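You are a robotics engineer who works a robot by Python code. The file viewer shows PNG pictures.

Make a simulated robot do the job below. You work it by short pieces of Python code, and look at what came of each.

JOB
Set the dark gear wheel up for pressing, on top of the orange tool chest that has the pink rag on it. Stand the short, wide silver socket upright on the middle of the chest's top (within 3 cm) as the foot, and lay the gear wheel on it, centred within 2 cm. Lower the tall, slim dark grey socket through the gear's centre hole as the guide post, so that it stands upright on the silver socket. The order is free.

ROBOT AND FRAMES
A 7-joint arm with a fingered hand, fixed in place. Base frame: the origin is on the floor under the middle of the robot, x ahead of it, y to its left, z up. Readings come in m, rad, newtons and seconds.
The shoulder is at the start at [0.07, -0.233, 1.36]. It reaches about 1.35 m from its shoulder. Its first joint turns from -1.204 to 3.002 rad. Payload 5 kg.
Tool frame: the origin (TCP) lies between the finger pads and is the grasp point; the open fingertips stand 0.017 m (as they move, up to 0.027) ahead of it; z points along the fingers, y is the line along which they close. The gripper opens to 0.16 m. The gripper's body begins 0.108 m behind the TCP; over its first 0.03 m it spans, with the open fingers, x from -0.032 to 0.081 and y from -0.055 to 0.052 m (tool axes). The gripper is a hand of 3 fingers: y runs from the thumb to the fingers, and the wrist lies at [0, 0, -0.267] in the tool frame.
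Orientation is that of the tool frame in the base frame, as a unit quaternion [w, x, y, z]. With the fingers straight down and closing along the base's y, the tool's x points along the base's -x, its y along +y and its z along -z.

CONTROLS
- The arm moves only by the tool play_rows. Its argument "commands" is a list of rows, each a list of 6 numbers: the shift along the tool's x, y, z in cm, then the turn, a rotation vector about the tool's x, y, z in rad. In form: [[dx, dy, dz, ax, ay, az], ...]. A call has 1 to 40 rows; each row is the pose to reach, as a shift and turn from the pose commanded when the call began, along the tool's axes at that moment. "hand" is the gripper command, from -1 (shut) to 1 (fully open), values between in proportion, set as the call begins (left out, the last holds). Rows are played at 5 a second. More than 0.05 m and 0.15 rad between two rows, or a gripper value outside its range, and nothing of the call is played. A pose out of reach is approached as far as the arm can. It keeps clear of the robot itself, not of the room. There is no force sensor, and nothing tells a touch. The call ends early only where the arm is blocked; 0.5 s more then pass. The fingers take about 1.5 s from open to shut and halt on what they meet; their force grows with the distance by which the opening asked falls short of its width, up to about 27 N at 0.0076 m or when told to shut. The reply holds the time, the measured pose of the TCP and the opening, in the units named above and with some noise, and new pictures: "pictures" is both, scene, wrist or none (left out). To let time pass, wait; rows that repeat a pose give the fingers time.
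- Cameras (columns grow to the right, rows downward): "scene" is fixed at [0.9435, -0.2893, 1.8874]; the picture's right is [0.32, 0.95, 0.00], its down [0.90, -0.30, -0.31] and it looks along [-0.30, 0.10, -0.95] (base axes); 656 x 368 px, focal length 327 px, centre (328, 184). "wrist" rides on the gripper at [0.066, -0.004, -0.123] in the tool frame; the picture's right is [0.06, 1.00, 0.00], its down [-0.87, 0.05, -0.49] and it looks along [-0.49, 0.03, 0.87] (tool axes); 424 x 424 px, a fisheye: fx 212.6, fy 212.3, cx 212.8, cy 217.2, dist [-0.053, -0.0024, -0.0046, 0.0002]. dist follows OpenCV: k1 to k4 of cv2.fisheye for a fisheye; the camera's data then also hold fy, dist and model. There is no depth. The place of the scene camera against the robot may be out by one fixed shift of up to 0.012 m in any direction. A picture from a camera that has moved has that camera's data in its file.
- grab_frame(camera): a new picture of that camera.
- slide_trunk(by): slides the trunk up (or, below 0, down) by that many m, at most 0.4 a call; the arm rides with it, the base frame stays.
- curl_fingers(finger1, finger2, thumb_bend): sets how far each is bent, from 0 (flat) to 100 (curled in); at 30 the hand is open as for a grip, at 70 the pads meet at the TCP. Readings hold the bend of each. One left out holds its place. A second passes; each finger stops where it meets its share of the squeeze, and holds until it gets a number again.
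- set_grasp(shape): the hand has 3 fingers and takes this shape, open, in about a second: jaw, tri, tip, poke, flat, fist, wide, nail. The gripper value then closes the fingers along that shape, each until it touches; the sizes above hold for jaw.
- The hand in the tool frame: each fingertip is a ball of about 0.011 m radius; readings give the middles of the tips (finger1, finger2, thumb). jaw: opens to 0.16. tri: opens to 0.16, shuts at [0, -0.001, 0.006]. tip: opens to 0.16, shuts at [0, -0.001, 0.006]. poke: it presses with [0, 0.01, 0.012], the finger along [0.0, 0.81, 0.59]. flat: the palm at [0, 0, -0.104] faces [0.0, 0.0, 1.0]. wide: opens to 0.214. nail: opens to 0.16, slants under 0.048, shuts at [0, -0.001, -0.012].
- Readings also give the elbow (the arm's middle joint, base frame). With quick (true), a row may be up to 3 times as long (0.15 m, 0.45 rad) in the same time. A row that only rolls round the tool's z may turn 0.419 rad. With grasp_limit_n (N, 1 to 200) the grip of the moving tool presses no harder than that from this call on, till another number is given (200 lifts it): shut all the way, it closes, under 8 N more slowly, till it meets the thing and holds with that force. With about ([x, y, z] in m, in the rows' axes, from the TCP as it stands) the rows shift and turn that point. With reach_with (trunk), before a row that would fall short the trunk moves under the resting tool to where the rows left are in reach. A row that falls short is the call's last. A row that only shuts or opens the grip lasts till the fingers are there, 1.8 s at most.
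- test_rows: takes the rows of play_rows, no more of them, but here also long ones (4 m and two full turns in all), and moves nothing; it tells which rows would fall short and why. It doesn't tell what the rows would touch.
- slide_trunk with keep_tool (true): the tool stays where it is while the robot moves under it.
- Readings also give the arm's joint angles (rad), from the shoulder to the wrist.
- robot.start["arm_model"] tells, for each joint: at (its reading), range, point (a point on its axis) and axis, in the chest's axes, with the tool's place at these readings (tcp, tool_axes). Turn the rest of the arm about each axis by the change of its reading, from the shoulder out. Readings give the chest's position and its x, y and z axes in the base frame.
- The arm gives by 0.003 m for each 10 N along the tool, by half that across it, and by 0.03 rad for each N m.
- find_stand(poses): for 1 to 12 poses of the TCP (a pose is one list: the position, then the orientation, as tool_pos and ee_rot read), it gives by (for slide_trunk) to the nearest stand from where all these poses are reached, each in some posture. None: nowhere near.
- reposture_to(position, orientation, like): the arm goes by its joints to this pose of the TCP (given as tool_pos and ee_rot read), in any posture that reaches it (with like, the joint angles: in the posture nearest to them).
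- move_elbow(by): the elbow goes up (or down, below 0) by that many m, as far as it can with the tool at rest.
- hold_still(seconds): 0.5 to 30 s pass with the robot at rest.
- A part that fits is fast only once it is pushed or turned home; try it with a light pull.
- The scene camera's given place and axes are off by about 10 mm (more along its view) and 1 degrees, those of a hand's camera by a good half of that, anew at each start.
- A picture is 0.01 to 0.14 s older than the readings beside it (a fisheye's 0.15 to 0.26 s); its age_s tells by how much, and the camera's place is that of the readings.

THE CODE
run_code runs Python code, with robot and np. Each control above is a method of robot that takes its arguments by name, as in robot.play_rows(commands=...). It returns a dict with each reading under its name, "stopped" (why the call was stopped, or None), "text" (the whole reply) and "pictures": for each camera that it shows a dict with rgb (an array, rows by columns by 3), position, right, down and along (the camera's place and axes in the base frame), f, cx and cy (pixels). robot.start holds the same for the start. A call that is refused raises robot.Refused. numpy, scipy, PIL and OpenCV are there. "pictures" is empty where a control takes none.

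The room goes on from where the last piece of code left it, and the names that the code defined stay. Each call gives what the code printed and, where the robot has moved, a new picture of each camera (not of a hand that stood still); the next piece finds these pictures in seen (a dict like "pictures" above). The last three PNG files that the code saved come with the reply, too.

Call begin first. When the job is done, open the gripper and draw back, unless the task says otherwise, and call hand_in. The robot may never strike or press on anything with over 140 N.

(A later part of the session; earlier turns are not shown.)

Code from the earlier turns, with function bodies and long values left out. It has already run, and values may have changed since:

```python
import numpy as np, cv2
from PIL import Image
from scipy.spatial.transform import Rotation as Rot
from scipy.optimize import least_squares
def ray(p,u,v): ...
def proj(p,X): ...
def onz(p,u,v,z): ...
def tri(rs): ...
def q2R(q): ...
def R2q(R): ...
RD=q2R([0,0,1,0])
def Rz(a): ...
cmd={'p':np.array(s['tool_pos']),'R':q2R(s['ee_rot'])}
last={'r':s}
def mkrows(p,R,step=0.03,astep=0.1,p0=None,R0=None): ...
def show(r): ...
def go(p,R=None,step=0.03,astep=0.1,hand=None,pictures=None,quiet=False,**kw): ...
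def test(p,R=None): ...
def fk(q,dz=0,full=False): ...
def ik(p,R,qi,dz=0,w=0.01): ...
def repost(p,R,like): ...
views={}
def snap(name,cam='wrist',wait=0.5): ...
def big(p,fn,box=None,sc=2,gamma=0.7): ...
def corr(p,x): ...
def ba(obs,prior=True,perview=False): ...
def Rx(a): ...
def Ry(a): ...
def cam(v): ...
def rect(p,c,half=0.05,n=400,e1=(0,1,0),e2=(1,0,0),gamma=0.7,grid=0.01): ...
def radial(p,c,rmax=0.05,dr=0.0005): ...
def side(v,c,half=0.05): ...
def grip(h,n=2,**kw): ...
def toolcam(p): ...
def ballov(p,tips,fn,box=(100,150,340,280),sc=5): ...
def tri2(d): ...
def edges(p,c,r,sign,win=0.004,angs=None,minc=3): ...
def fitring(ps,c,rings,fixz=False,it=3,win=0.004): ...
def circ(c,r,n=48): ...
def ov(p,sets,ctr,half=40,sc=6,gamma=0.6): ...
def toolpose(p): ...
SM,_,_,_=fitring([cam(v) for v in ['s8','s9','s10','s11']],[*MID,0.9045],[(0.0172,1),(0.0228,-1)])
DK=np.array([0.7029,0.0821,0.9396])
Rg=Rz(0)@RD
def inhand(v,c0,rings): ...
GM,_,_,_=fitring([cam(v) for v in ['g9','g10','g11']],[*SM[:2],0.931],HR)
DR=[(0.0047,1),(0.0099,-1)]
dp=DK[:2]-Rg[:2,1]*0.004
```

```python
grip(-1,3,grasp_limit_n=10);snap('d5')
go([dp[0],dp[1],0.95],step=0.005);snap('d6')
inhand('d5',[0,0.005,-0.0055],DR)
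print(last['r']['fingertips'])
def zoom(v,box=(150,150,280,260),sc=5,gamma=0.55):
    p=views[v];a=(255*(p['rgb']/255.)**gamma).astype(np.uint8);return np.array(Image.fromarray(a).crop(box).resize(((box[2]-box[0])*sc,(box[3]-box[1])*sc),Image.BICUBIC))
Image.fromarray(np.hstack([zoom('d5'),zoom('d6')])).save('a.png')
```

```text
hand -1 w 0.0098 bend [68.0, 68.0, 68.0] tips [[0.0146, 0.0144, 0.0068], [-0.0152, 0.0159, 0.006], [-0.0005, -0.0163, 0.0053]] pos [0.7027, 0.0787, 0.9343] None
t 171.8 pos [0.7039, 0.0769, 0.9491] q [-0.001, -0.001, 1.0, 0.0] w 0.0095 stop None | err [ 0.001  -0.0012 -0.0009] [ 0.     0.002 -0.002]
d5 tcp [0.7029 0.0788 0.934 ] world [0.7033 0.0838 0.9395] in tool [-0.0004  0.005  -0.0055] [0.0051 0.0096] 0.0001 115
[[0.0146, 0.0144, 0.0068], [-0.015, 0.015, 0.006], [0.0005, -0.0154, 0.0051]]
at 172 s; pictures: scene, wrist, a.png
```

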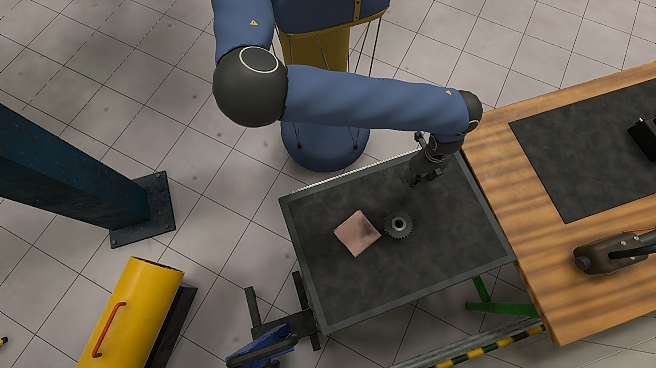

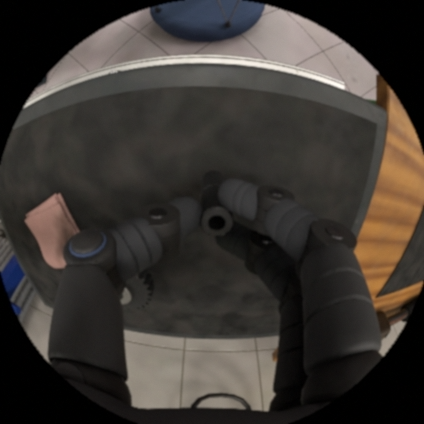

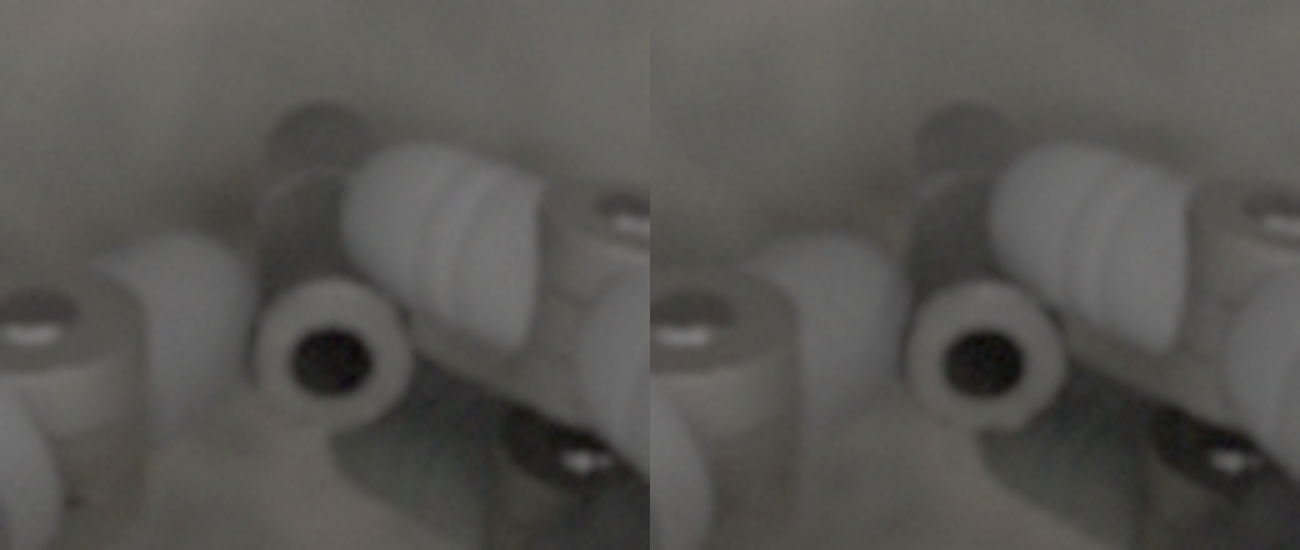

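```python
go([dp[0],dp[1],1.02],step=0.015)
go([0.765,-0.15,1.02],step=0.025);snap('d7')
inhand('d7',[0,0.005,-0.0055],DR)
def bottom(v,c0=(0,0.003,0.068),sign=1,angs=range(120,241,6)):
    p=cam(v);tp_,R_=toolpose(views[v]);c=tp_+R_@np.array(c0)
    for _ in range(3):
        E=edges(p,c,0.0098,sign,0.003,list(angs),minc=1)
        X=np.array([onz(p,*e,c[2]) for e in E])
        r=least_squares(lambda x:np.linalg.norm(X[:,:2]-x,axis=1)-0.0098,c[:2],loss='cauchy',f_scale=0.0004,x_scale=0.001)
        c=np.r_[r.x,c[2]]
    print(v,'bottom world',c,'tool',R_.T@(c-tp_),len(E),np.median(np.abs(r.fun)));return c
bottom('d3',(0,0.0035,0.068));bottom('d2',(0,0.0035,0.068));bottom('d6');cb=bottom('d7')
Image.fromarray(np.hstack([zoom('d7'),cv2.resize(ov(cam('d7'),[circ(cb,0.0098,24)],cb,22,12),(550,550))])).save('a.png')
```

```text
t 173.8 pos [0.7042, 0.0791, 1.0211] q [0.0, -0.001, 1.0, 0.0] w 0.01 stop None | err [0.0013 0.001  0.0011] [ 0.     0.    -0.002]
t 176.2 pos [0.7649, -0.152, 1.0187] q [-0.001, -0.001, 1.0, 0.001] w 0.0103 stop None | err [-0.0001 -0.002  -0.0013] [-0.002  0.002 -0.002]
d7 tcp [ 0.7643 -0.1519  1.0183] world [ 0.765  -0.1465  1.0238] in tool [-0.0007  0.0054 -0.0055] [0.0051 0.0095] 7e-05 119
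d3 bottom world [0.7026 0.0824 0.8662] tool [0.0003 0.0037 0.068 ] 21 0.0001473011786461663
d2 bottom world [0.7027 0.0825 0.8662] tool [0.0003 0.0038 0.068 ] 21 8.919286004866953e-05
d6 bottom world [0.7039 0.0802 0.8802] tool [-0.0006  0.0033  0.068 ] 21 0.00011355014957818363
d7 bottom world [ 0.7652 -0.1487  0.9503] tool [-0.001   0.0034  0.068 ] 21 4.552158981757648e-05
at 177 s; pictures: scene, wrist, a.png
```

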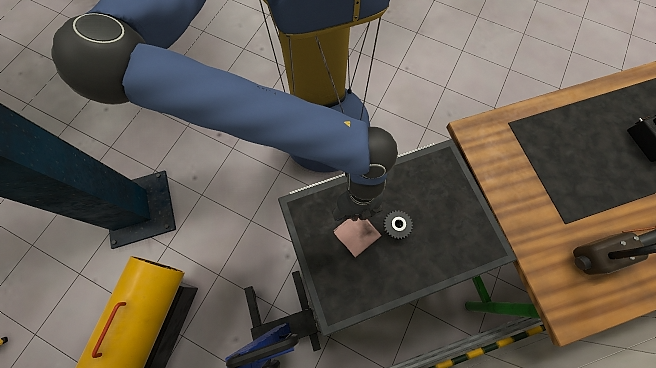

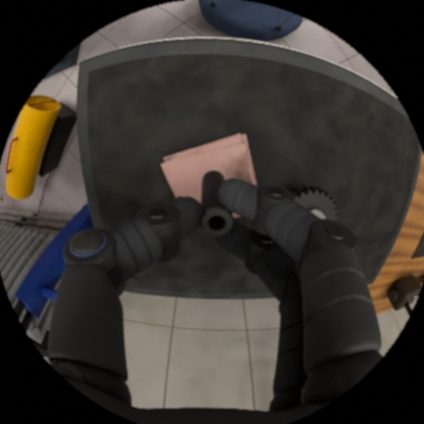

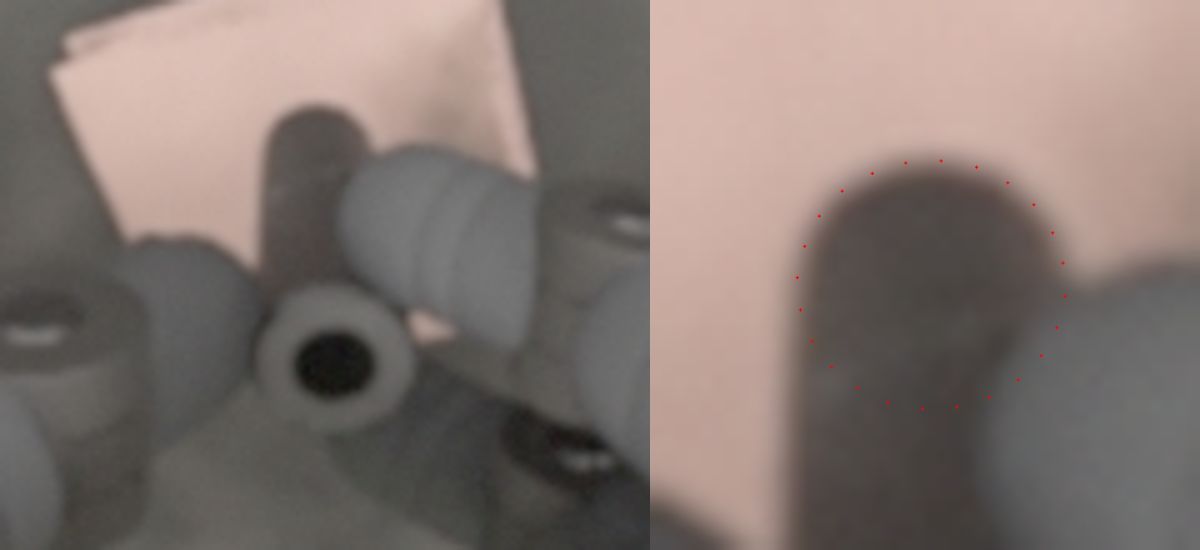

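```python
a=np.array([-0.0003,-0.002,0.0735]);a/=np.linalg.norm(a)
Q=Rot.from_rotvec(np.cross(a,[0,0,1])).as_matrix();Ri=RD@Q;print(Ri@a)
bt=np.array([-0.0008,0.0034,0.0678])
def tcp_for(b): return np.array(b)-Ri@bt
go(tcp_for([GM[0],GM[1],0.96]),Ri,step=0.02)
go(tcp_for([GM[0],GM[1],0.938]),Ri,step=0.006);snap('i1')
def hubfit(v):
    p=cam(v);c=GM.copy()
    for _ in range(3):
        E1=edges(p,c,0.0221,-1,0.004,list(range(100,261,5)));E2=edges(p,c,0.013,1,0.003,list(range(120,241,5)))
        X1=np.array([onz(p,*e,c[2]) for e in E1]);X2=np.array([onz(p,*e,c[2]) for e in E2]).reshape(-1,3)
        r=least_squares(lambda x:np.r_[np.linalg.norm(X1[:,:2]-x,axis=1)-0.0220,np.linalg.norm(X2[:,:2]-x,axis=1)-0.013],c[:2],loss='cauchy',f_scale=0.0003,x_scale=0.001)
        c=np.r_[r.x,c[2]]
    print(v,'hub',c,len(E1),len(E2),np.median(np.abs(r.fun)));return c
h=hubfit('i1');tp_,R_=toolpose(views['i1']);b=tp_+R_@bt;print('bottom',b,'diff',b-h);ct=inhand('i1',[0,0.005,-0.0055],DR)
Image.fromarray(np.hstack([zoom('i1',(150,130,280,260)),cv2.resize(ov(cam('i1'),[circ(b,0.0098,24),circ(h,0.013),circ(h,0.022)],h,36,9),(650,650))])).save('a.png')
```

```text
[ 0. -0. -1.]
t 178.5 pos [0.8207, -0.0285, 1.0276] q [-0.002, 0.0, 1.0, 0.014] w 0.0103 stop None | err [ 0.0023  0.0001 -0.0001] [-0.0008 -0.0001 -0.    ]
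t 179.6 pos [0.8184, -0.0282, 1.0047] q [-0.001, 0.001, 1.0, 0.015] w 0.0103 stop None | err [ 0.      0.0004 -0.001 ] [-0.0028 -0.0021  0.002 ]
i1 hub [ 0.8182 -0.0236  0.9319] 33 25 0.00016141995074794423
bottom [ 0.8178 -0.0244  0.938 ] diff [-0.0004 -0.0008  0.006 ]
i1 tcp [ 0.8171 -0.0297  1.0056] world [ 0.8179 -0.0244  1.0113] in tool [-0.0008  0.0054 -0.0055] [0.0051 0.0096] 6e-05 120
at 180 s; pictures: scene, wrist, a.png
```

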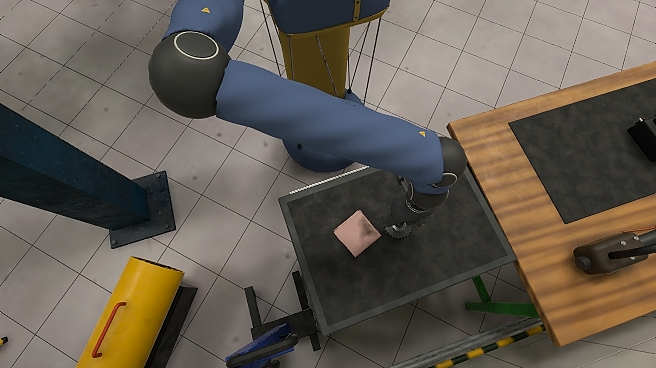

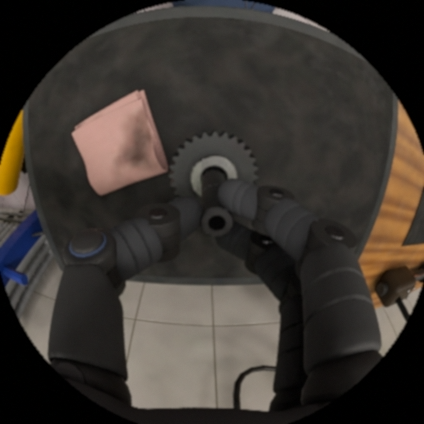

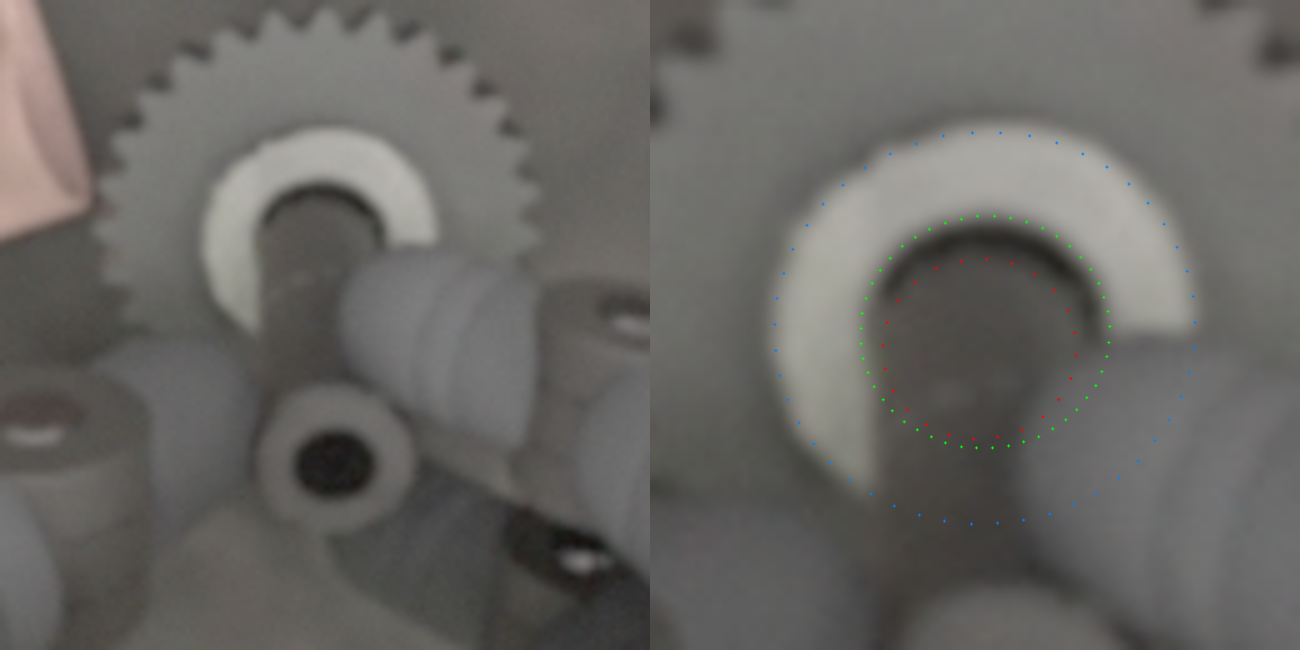

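```python
bx,by=GM[0]+0.0,GM[1]+0.0003
def stepz(z,name):
    go(tcp_for([bx,by,z]),Ri,step=0.003);snap(name)
    h=hubfit(name);tp_,R_=toolpose(views[name]);b=tp_+R_@bt;print('   bottom',b,'diff',b-h);ct=inhand(name,[0,0.005,-0.0055],DR)
    return R_.T@(ct-tp_)
for z,n in [(0.927,'i2'),(0.915,'i3'),(0.90,'i4')]:
    t=stepz(z,n)
    if np.hypot(t[0]+0.0008,t[1]-0.0054)>0.001: print('moved in hand');break
Image.fromarray(np.hstack([zoom(n,(150,130,280,260),4) for n in ['i2','i3','i4'] if n in views])).save('a.png')
```

```text
t 181.2 pos [0.8191, -0.0281, 0.9932] q [-0.001, 0.001, 1.0, 0.015] w 0.0099 stop None | err [ 0.0007  0.0002 -0.0015] [-0.0028 -0.0021  0.002 ]
i2 hub [ 0.8189 -0.023   0.9319] 33 25 0.0001445507244461743
   bottom [ 0.8192 -0.022   0.9273] diff [ 0.0004  0.0009 -0.0047]
i2 tcp [ 0.8185 -0.0273  0.995 ] world [ 0.8193 -0.022   1.0006] in tool [-0.0007  0.0054 -0.0055] [0.0051 0.0096] 8e-05 120
t 183.1 pos [0.8178, -0.0277, 0.981] q [-0.001, 0.001, 1.0, 0.015] w 0.0099 stop None | err [-0.0006  0.0006 -0.0017] [-0.0028 -0.0021  0.002 ]
i3 hub [ 0.8174 -0.0227  0.9319] 33 24 0.00022486854078221374
   bottom [ 0.8174 -0.0232  0.9141] diff [ 0.0001 -0.0005 -0.0179]
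i3 tcp [ 0.8167 -0.0285  0.9818] world [ 0.8175 -0.0232  0.9874] in tool [-0.0007  0.0054 -0.0055] [0.0051 0.0096] 0.0001 120
t 185.0 pos [0.8181, -0.028, 0.9714] q [0.0, 0.001, 1.0, 0.016] w 0.01 stop None | err [-0.0003  0.0003  0.0037] [-0.0048 -0.0041  0.0019]
i4 hub [ 0.8175 -0.023   0.9319] 32 21 0.0003282561510890604
   bottom [ 0.8183 -0.0228  0.9032] diff [ 0.0008  0.0002 -0.0287]
i4 tcp [ 0.8175 -0.0282  0.9709] world [ 0.8187 -0.0228  0.9765] in tool [-0.0012  0.0056 -0.0055] [0.0051 0.0098] 9e-05 120
at 186 s; pictures: scene, wrist, a.png
```

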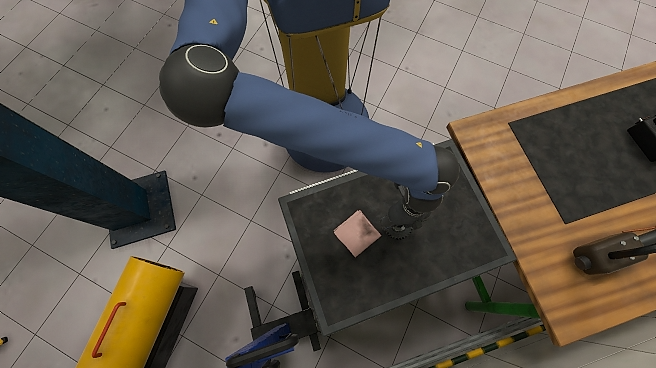

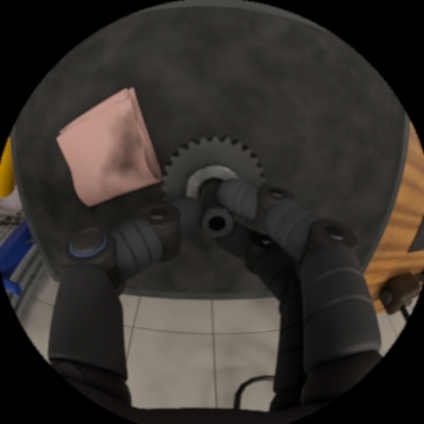

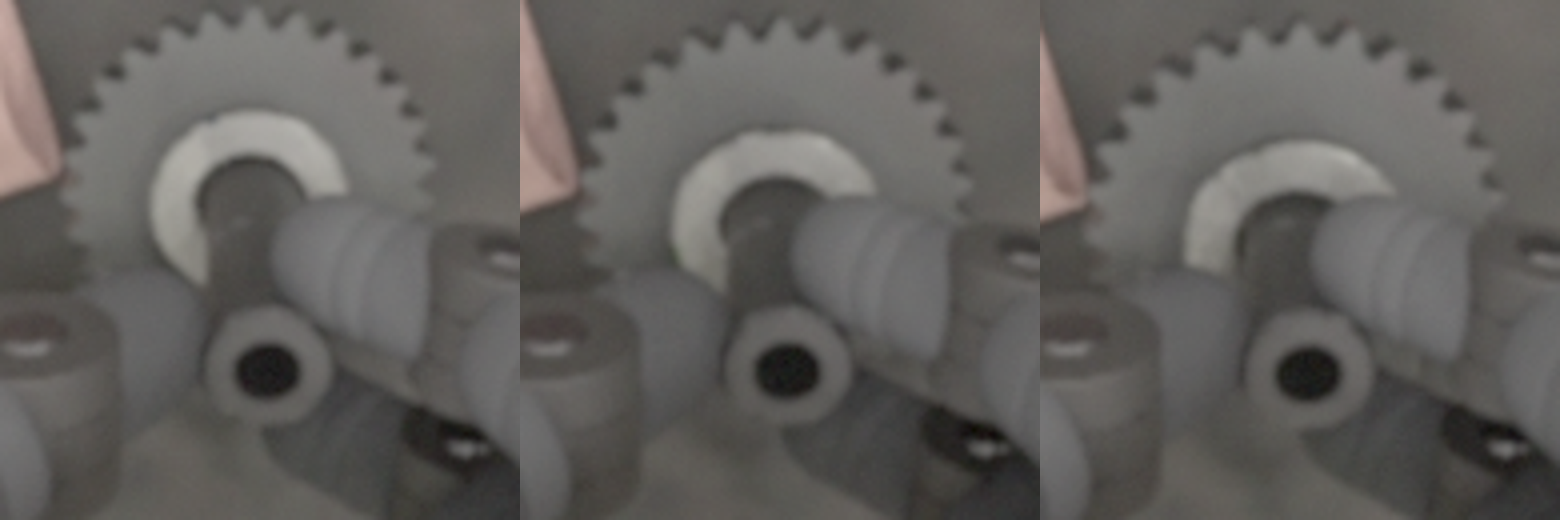

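```python
for z,n in [(0.909,'i5'),(0.905,'i6'),(0.9025,'i7')]:
    t=stepz(z,n);print('   cmd z',cmd['p'][2],last['r']['fingertips'])
Image.fromarray(np.hstack([zoom(n,(150,130,280,260),4) for n in ['i5','i6','i7'] if n in views])).save('a.png')
```

```text
t 186.6 pos [0.8179, -0.0289, 0.9777] q [-0.001, 0.001, 1.0, 0.016] w 0.0101 stop None | err [-0.0005 -0.0006  0.001 ] [-0.0048 -0.0021  0.002 ]
i5 hub [ 0.8192 -0.023   0.9319] 33 22 0.00021965760316358142
   bottom [ 0.8191 -0.0231  0.9094] diff [-0.0001 -0.0001 -0.0226]
i5 tcp [ 0.8182 -0.0284  0.977 ] world [ 0.819  -0.0232  0.9827] in tool [-0.0008  0.0054 -0.0055] [0.0051 0.0096] 8e-05 120
   cmd z 0.9766851489307347 [[0.0146, 0.0144, 0.0068], [-0.015, 0.015, 0.006], [-0.0003, -0.0148, 0.0036]]
t 187.8 pos [0.8193, -0.0278, 0.9721] q [-0.001, 0.001, 1.0, 0.015] w 0.0101 stop None | err [ 0.0009  0.0005 -0.0006] [-0.0028 -0.0021  0.002 ]
i6 hub [ 0.8182 -0.0231  0.9319] 32 21 0.00033213923638828954
   bottom [ 0.8185 -0.0242  0.9062] diff [ 0.0003 -0.001  -0.0257]
i6 tcp [ 0.8177 -0.0294  0.9739] world [ 0.8185 -0.0242  0.9795] in tool [-0.0007  0.0053 -0.0055] [0.0051 0.0096] 0.0001 120
   cmd z 0.9726851489307347 [[0.0146, 0.0144, 0.0068], [-0.015, 0.015, 0.006], [-0.0003, -0.0148, 0.0036]]
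t 189.0 pos [0.8192, -0.0283, 0.9711] q [-0.001, 0.001, 1.0, 0.016] w 0.0102 stop None | err [0.0008 0.     0.0009] [-0.0048 -0.0021  0.002 ]
i7 hub [ 0.8185 -0.0234  0.9319] 33 21 0.00037786644542362954
   bottom [ 0.8189 -0.0243  0.904 ] diff [ 0.0004 -0.0008 -0.0279]
i7 tcp [ 0.8182 -0.0294  0.9717] world [ 0.8191 -0.0241  0.9773] in tool [-0.001   0.0055 -0.0055] [0.0051 0.0097] 6e-05 119
   cmd z 0.9701851489307346 [[0.0146, 0.0144, 0.0068], [-0.015, 0.015, 0.006], [-0.0003, -0.0148, 0.0036]]
at 189 s; pictures: scene, wrist, a.png
```

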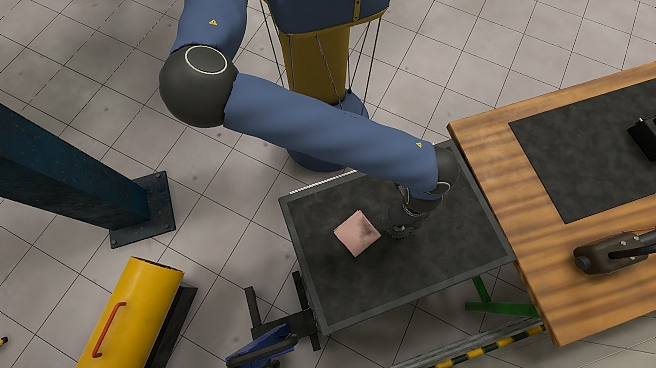

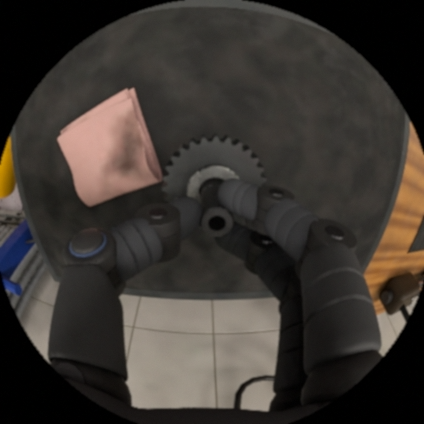

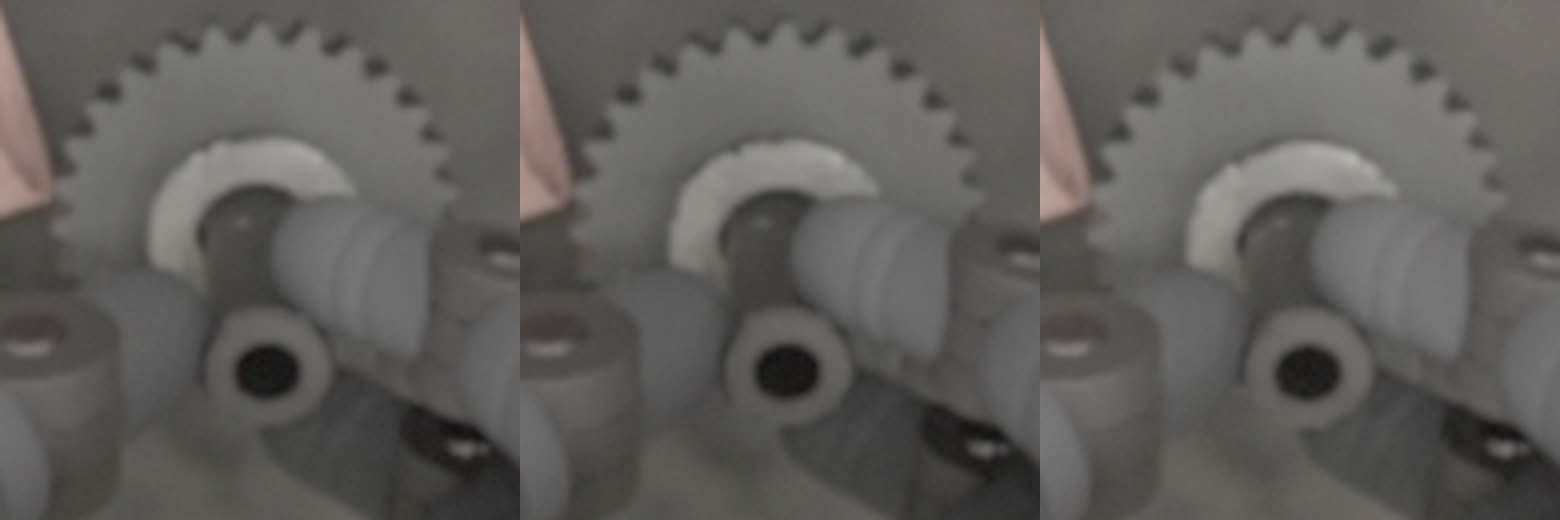

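```python
go(tcp_for([bx,by,0.904]),Ri,step=0.003)
grip(-1,2,grasp_limit_n=3)
grip(-0.8,3);snap('r1');inhand('r1',[0,0.005,-0.0055],DR)
grip(-0.65,3);snap('r2',wait=1.5);inhand('r2',[0,0.005,-0.0055],DR);hubfit('r2')
Image.fromarray(np.hstack([zoom(n,(150,130,280,260),5) for n in ['r1','r2']])).save('a.png')
```

```text
t 189.8 pos [0.8199, -0.0285, 0.9704] q [-0.001, 0.001, 1.0, 0.015] w 0.0102 stop None | err [ 0.0015 -0.0002 -0.0013] [-0.0028 -0.0021  0.002 ]
hand -1 w 0.0104 bend [68.0, 68.0, 68.0] tips [[0.0146, 0.0144, 0.0068], [-0.015, 0.015, 0.006], [-0.0001, -0.0161, 0.0052]] pos [0.8198, -0.0285, 0.9703] None
hand -0.8 w 0.0151 bend [66.0, 66.0, 66.0] tips [[0.0151, 0.0181, 0.0059], [-0.0152, 0.0176, 0.0062], [-0.0002, -0.0179, 0.0049]] pos [0.8187, -0.0276, 0.9709] None
r1 tcp [ 0.8186 -0.0291  0.9714] world [ 0.8198 -0.024   0.977 ] in tool [-0.0011  0.0053 -0.0055] [0.0051 0.01  ] 8e-05 120
hand -0.65 w 0.0291 bend [63.0, 63.0, 63.0] tips [[0.015, 0.0239, 0.0067], [-0.0151, 0.0253, 0.0063], [0.0, -0.026, 0.0052]] pos [0.8188, -0.0276, 0.971] None
r2 tcp [ 0.8175 -0.0293  0.9707] world [ 0.8183 -0.024   0.9763] in tool [-0.0008  0.0055 -0.0055] [0.0051 0.0097] 0.00013 120
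r2 hub [ 0.8174 -0.0241  0.9319] 30 25 0.00016515888451610825
at 195 s; pictures: scene, wrist, a.png
```

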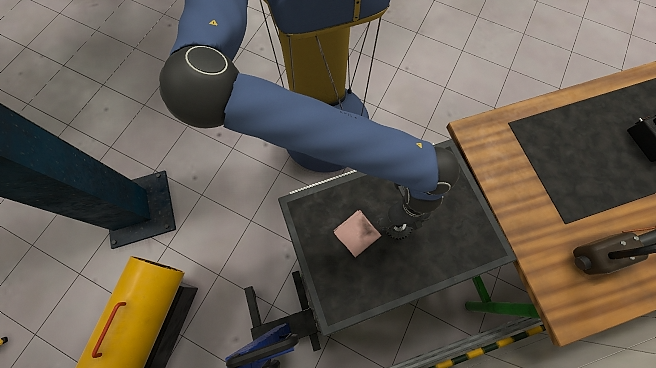

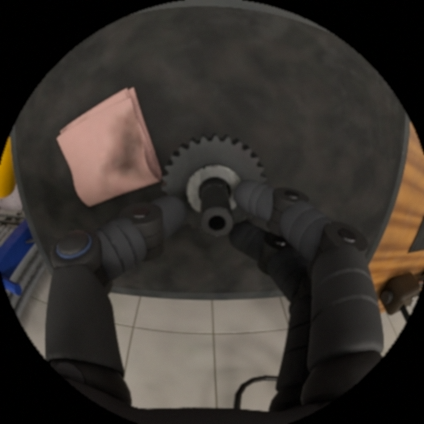

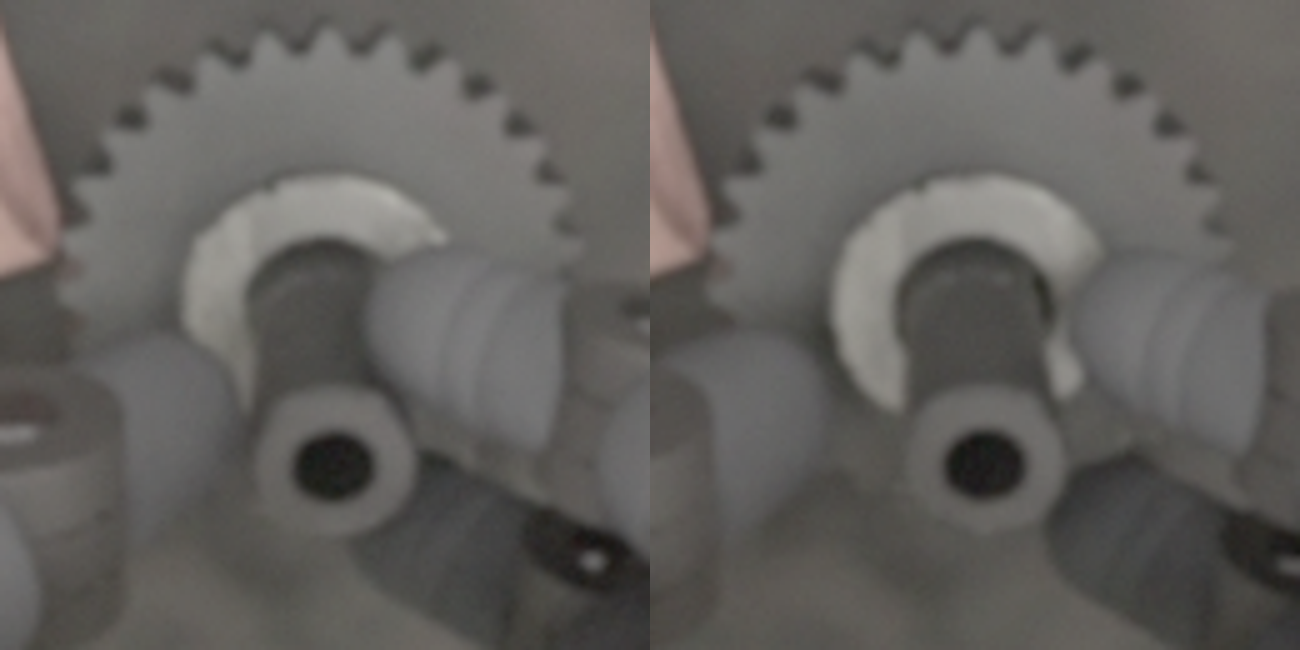

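```python
grip(0.0,3);grip(1.0,3,grasp_limit_n=200)
go(cmd['p']+[0,0,0.08],step=0.015)
go([0.882,-0.02,1.06],RD,step=0.02);snap('f1')
go([0.72,0.06,1.07],RD,step=0.025)
Rv=Rz(-30)@RD@Ry(-50)
test([0.70,0.045,1.05],Rv)
go([0.70,0.045,1.05],Rv,astep=0.1);snap('f2');print(last['r']['joint angles'],last['r']['elbow'])
big(views['f1'],'a.png',(130,40,300,190),5);big(views['f2'],'b.png')
```

```text
hand 0.0 w 0.0793 bend [50.0, 50.0, 50.0] tips [[0.0155, 0.0505, 0.0059], [-0.0145, 0.0501, 0.0053], [0.0005, -0.0525, 0.0056]] pos [0.8188, -0.0276, 0.9709] None
hand 1.0 w 0.1586 bend [30.0, 30.0, 31.0] tips [[0.0149, 0.0905, 0.0051], [-0.0147, 0.0898, 0.0056], [-0.0003, -0.0924, 0.0053]] pos [0.8188, -0.0277, 0.9709] None
t 199.8 pos [0.8203, -0.0302, 1.052] q [-0.001, 0.001, 1.0, 0.016] w 0.1586 stop None | err [ 0.0019 -0.0019  0.0003] [-0.0048 -0.0021  0.002 ]
t 201.0 pos [0.8838, -0.021, 1.0596] q [-0.002, 0.0, 1.0, 0.002] w 0.1586 stop None | err [ 0.0018 -0.001  -0.0004] [-0.004  0.004  0.   ]
t 204.3 pos [0.7201, 0.0601, 1.0698] q [0.0, 0.0, 1.0, -0.001] w 0.1586 stop None | err [ 0.0001  0.0001 -0.0002] [0.002 0.    0.   ]
every row is in reach
fingertips at the last pose, as now bent (base frame): [[0.741, 0.126, 1.035], [0.758, 0.116, 1.058], [0.658, -0.037, 1.047]]
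t 207.7 pos [0.7001, 0.0447, 1.0494] q [0.406, 0.235, 0.876, -0.108] w 0.1586 stop None | err [ 0.0001 -0.0003 -0.0006] [-0.0012  0.0051  0.0011]
[2.162, -0.286, -2.281, 2.046, -1.361, -0.194, 2.738] [0.5259, -0.0451, 1.634]
at 208 s; pictures: scene, wrist, a.png, b.png
```

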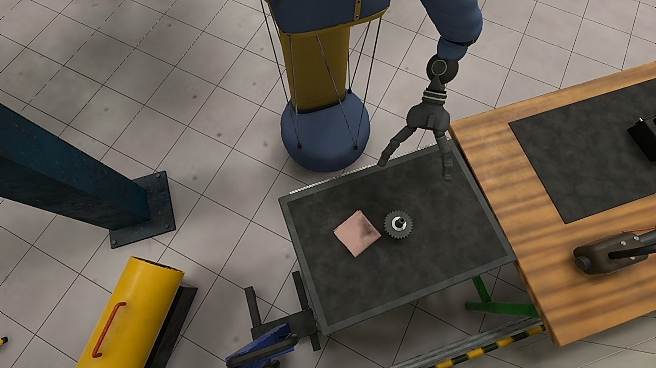

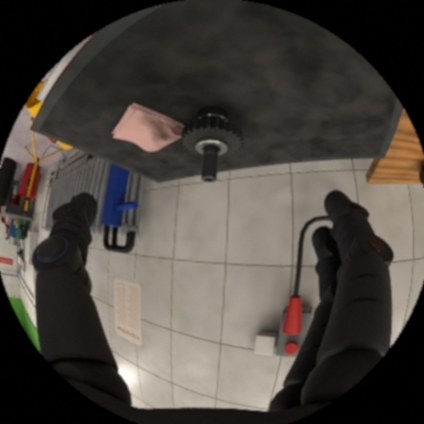

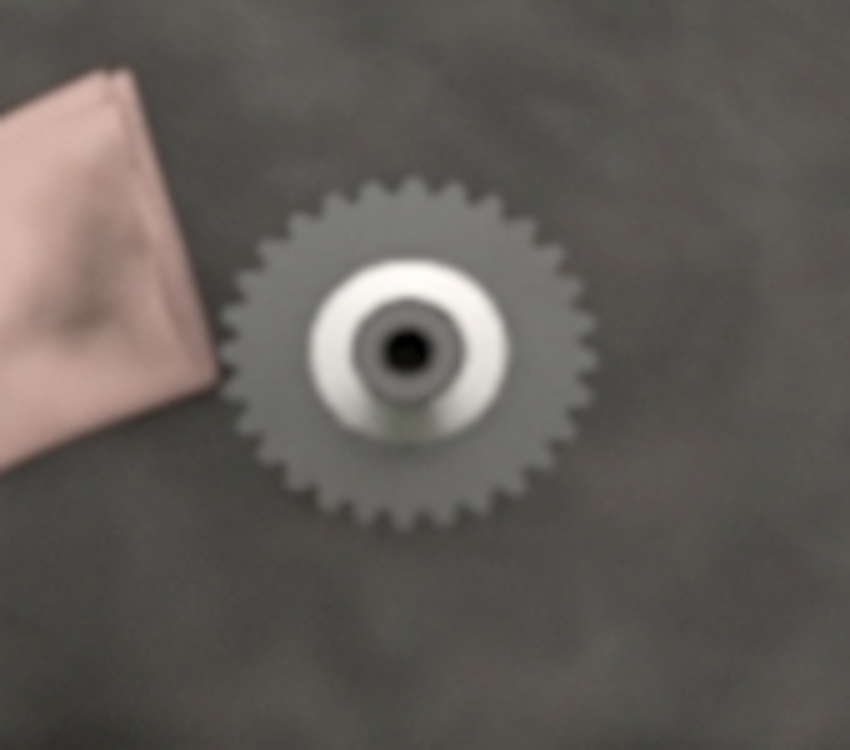

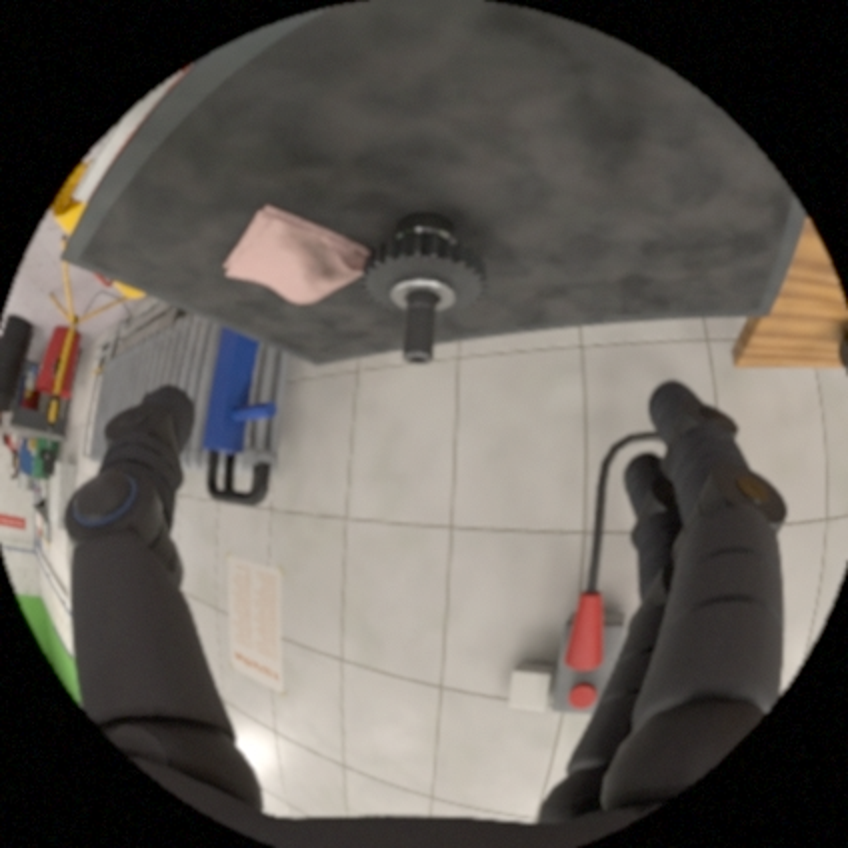

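```python
test([0.70,0.045,0.96],Rv)
go([0.70,0.045,0.96],Rv,step=0.015);snap('f3')
print('hub',fitring([cam('f1')],GM,[(0.0222,-1)],True))
print('post',fitring([cam('f1')],[*GM[:2],0.978],[(0.005,1)],True,win=0.0025))
Image.fromarray(side('f3',[*GM[:2],0.92],0.07)).resize((1000,1000),Image.BICUBIC).save('a.png')
im=ov(cam('f3'),[circ([*SM[:2],0.866],0.0232),circ([*GM[:2],0.905],0.044,96),circ([*GM[:2],0.978],0.0098,24)],[*GM[:2],0.92],60,7)
Image.fromarray(im[::-1,::-1]).save('b.png')
go([0.70,0.045,1.08],Rv,step=0.02)
go([0.66,0.06,1.12],RD,astep=0.1)
robot.hold_still(seconds=3)
p=snap('fs','scene');big(p,'c.png',(260,120,540,350),4,0.8)
```

```text
every row is in reach
fingertips at the last pose, as now bent (base frame): [[0.741, 0.126, 0.945], [0.758, 0.116, 0.968], [0.658, -0.037, 0.957]]
t 209.9 pos [0.6998, 0.045, 0.9594] q [0.407, 0.236, 0.876, -0.109] w 0.1586 stop None | err [-0.0002  0.     -0.0006] [0.0009 0.0031 0.0023]
hub (array([ 0.8197, -0.0227,  0.9319]), array([0.0217]), 8.151924294590683e-05, 60)
post (array([ 0.8191, -0.0228,  0.978 ]), array([0.0045]), 4.305828297225967e-05, 60)
t 212.4 pos [0.6993, 0.0448, 1.0789] q [0.406, 0.235, 0.876, -0.108] w 0.1586 stop None | err [-0.0007 -0.0002 -0.0011] [-0.0012  0.0051  0.0011]
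t 215.5 pos [0.6608, 0.0608, 1.1182] q [-0.001, 0.002, 1.0, 0.002] w 0.1586 stop None | err [ 0.0008  0.0008 -0.0018] [-0.004  0.002  0.004]
at 219 s; pictures: scene, wrist, a.png, b.png, c.png
```

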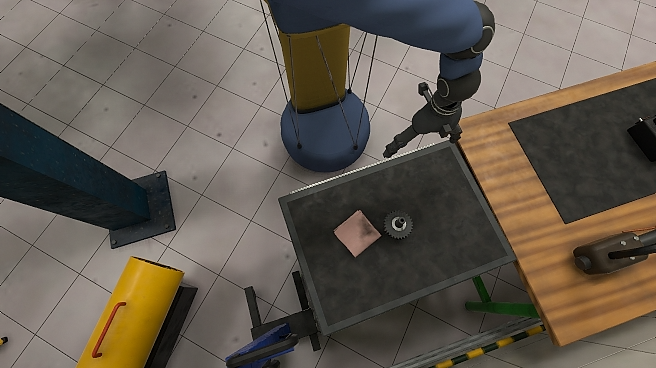

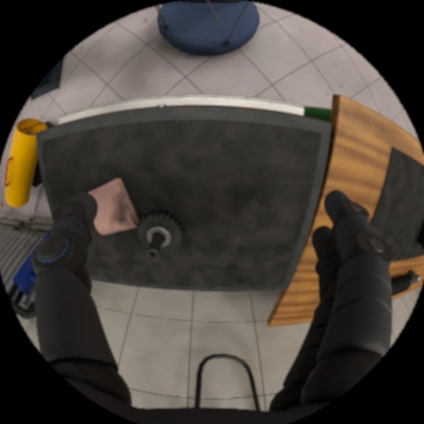

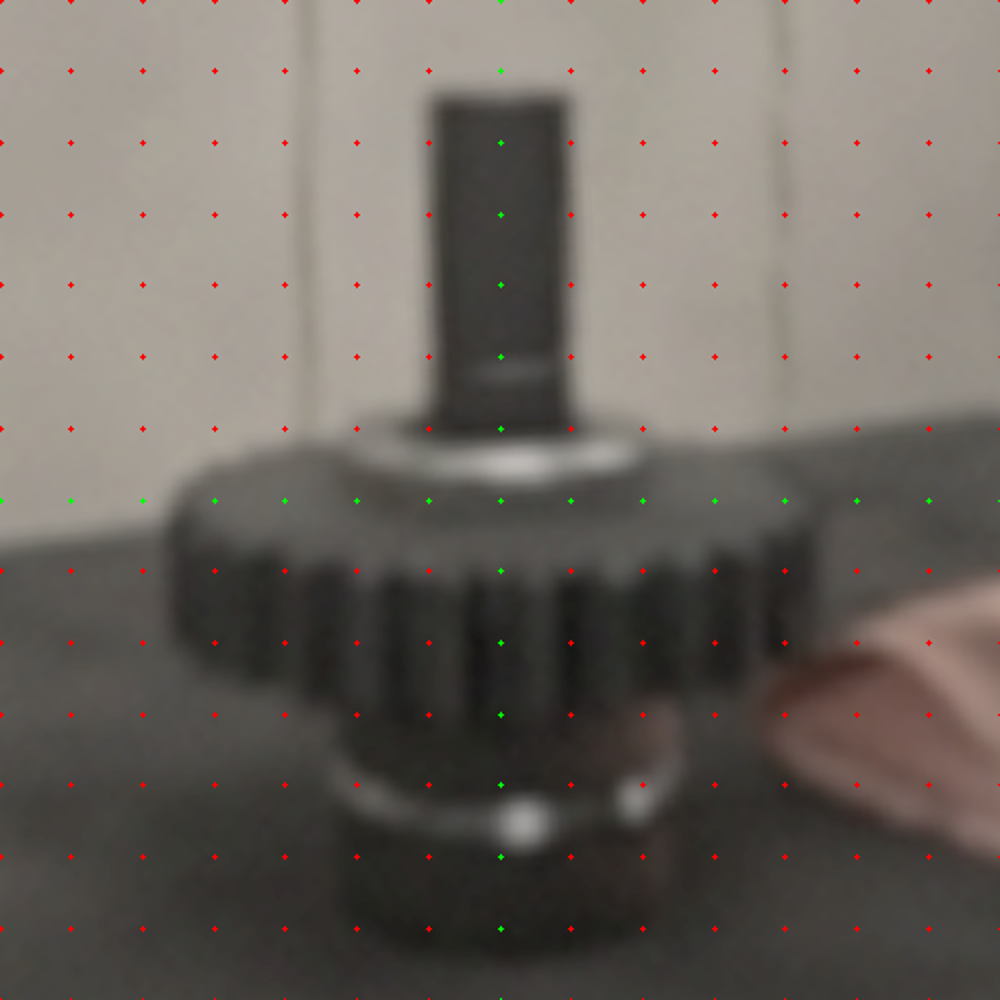

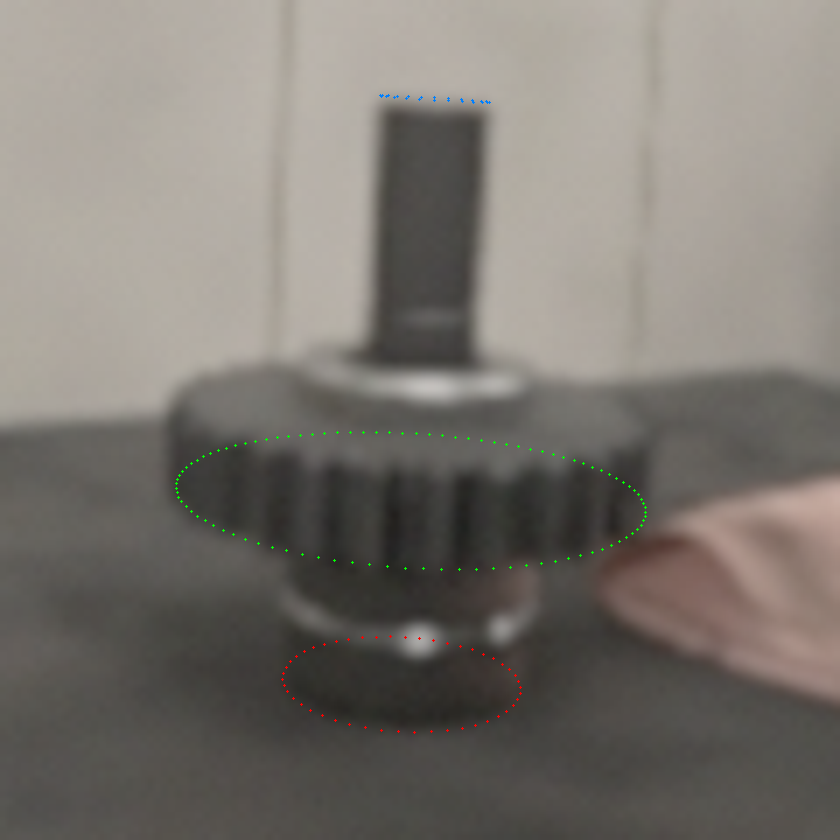

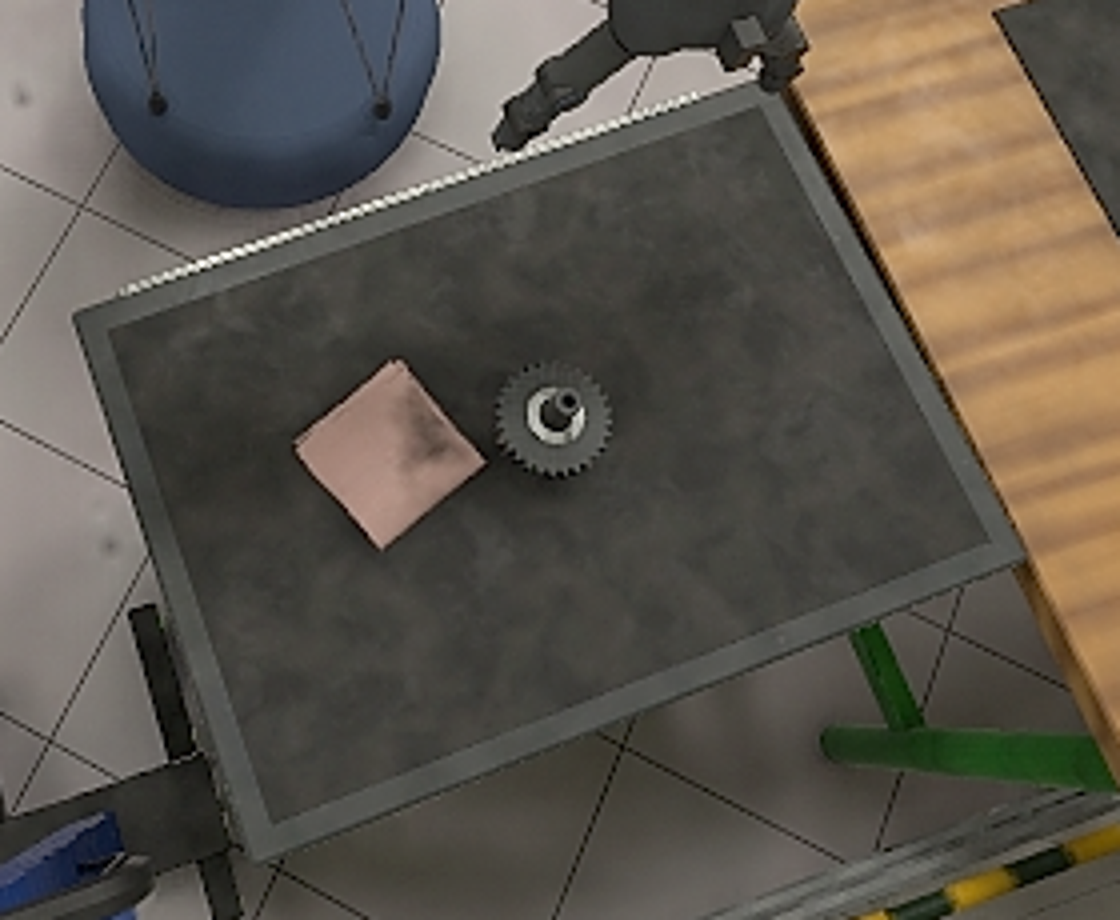

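Request:
hand_in()

```text
Handed in.
```

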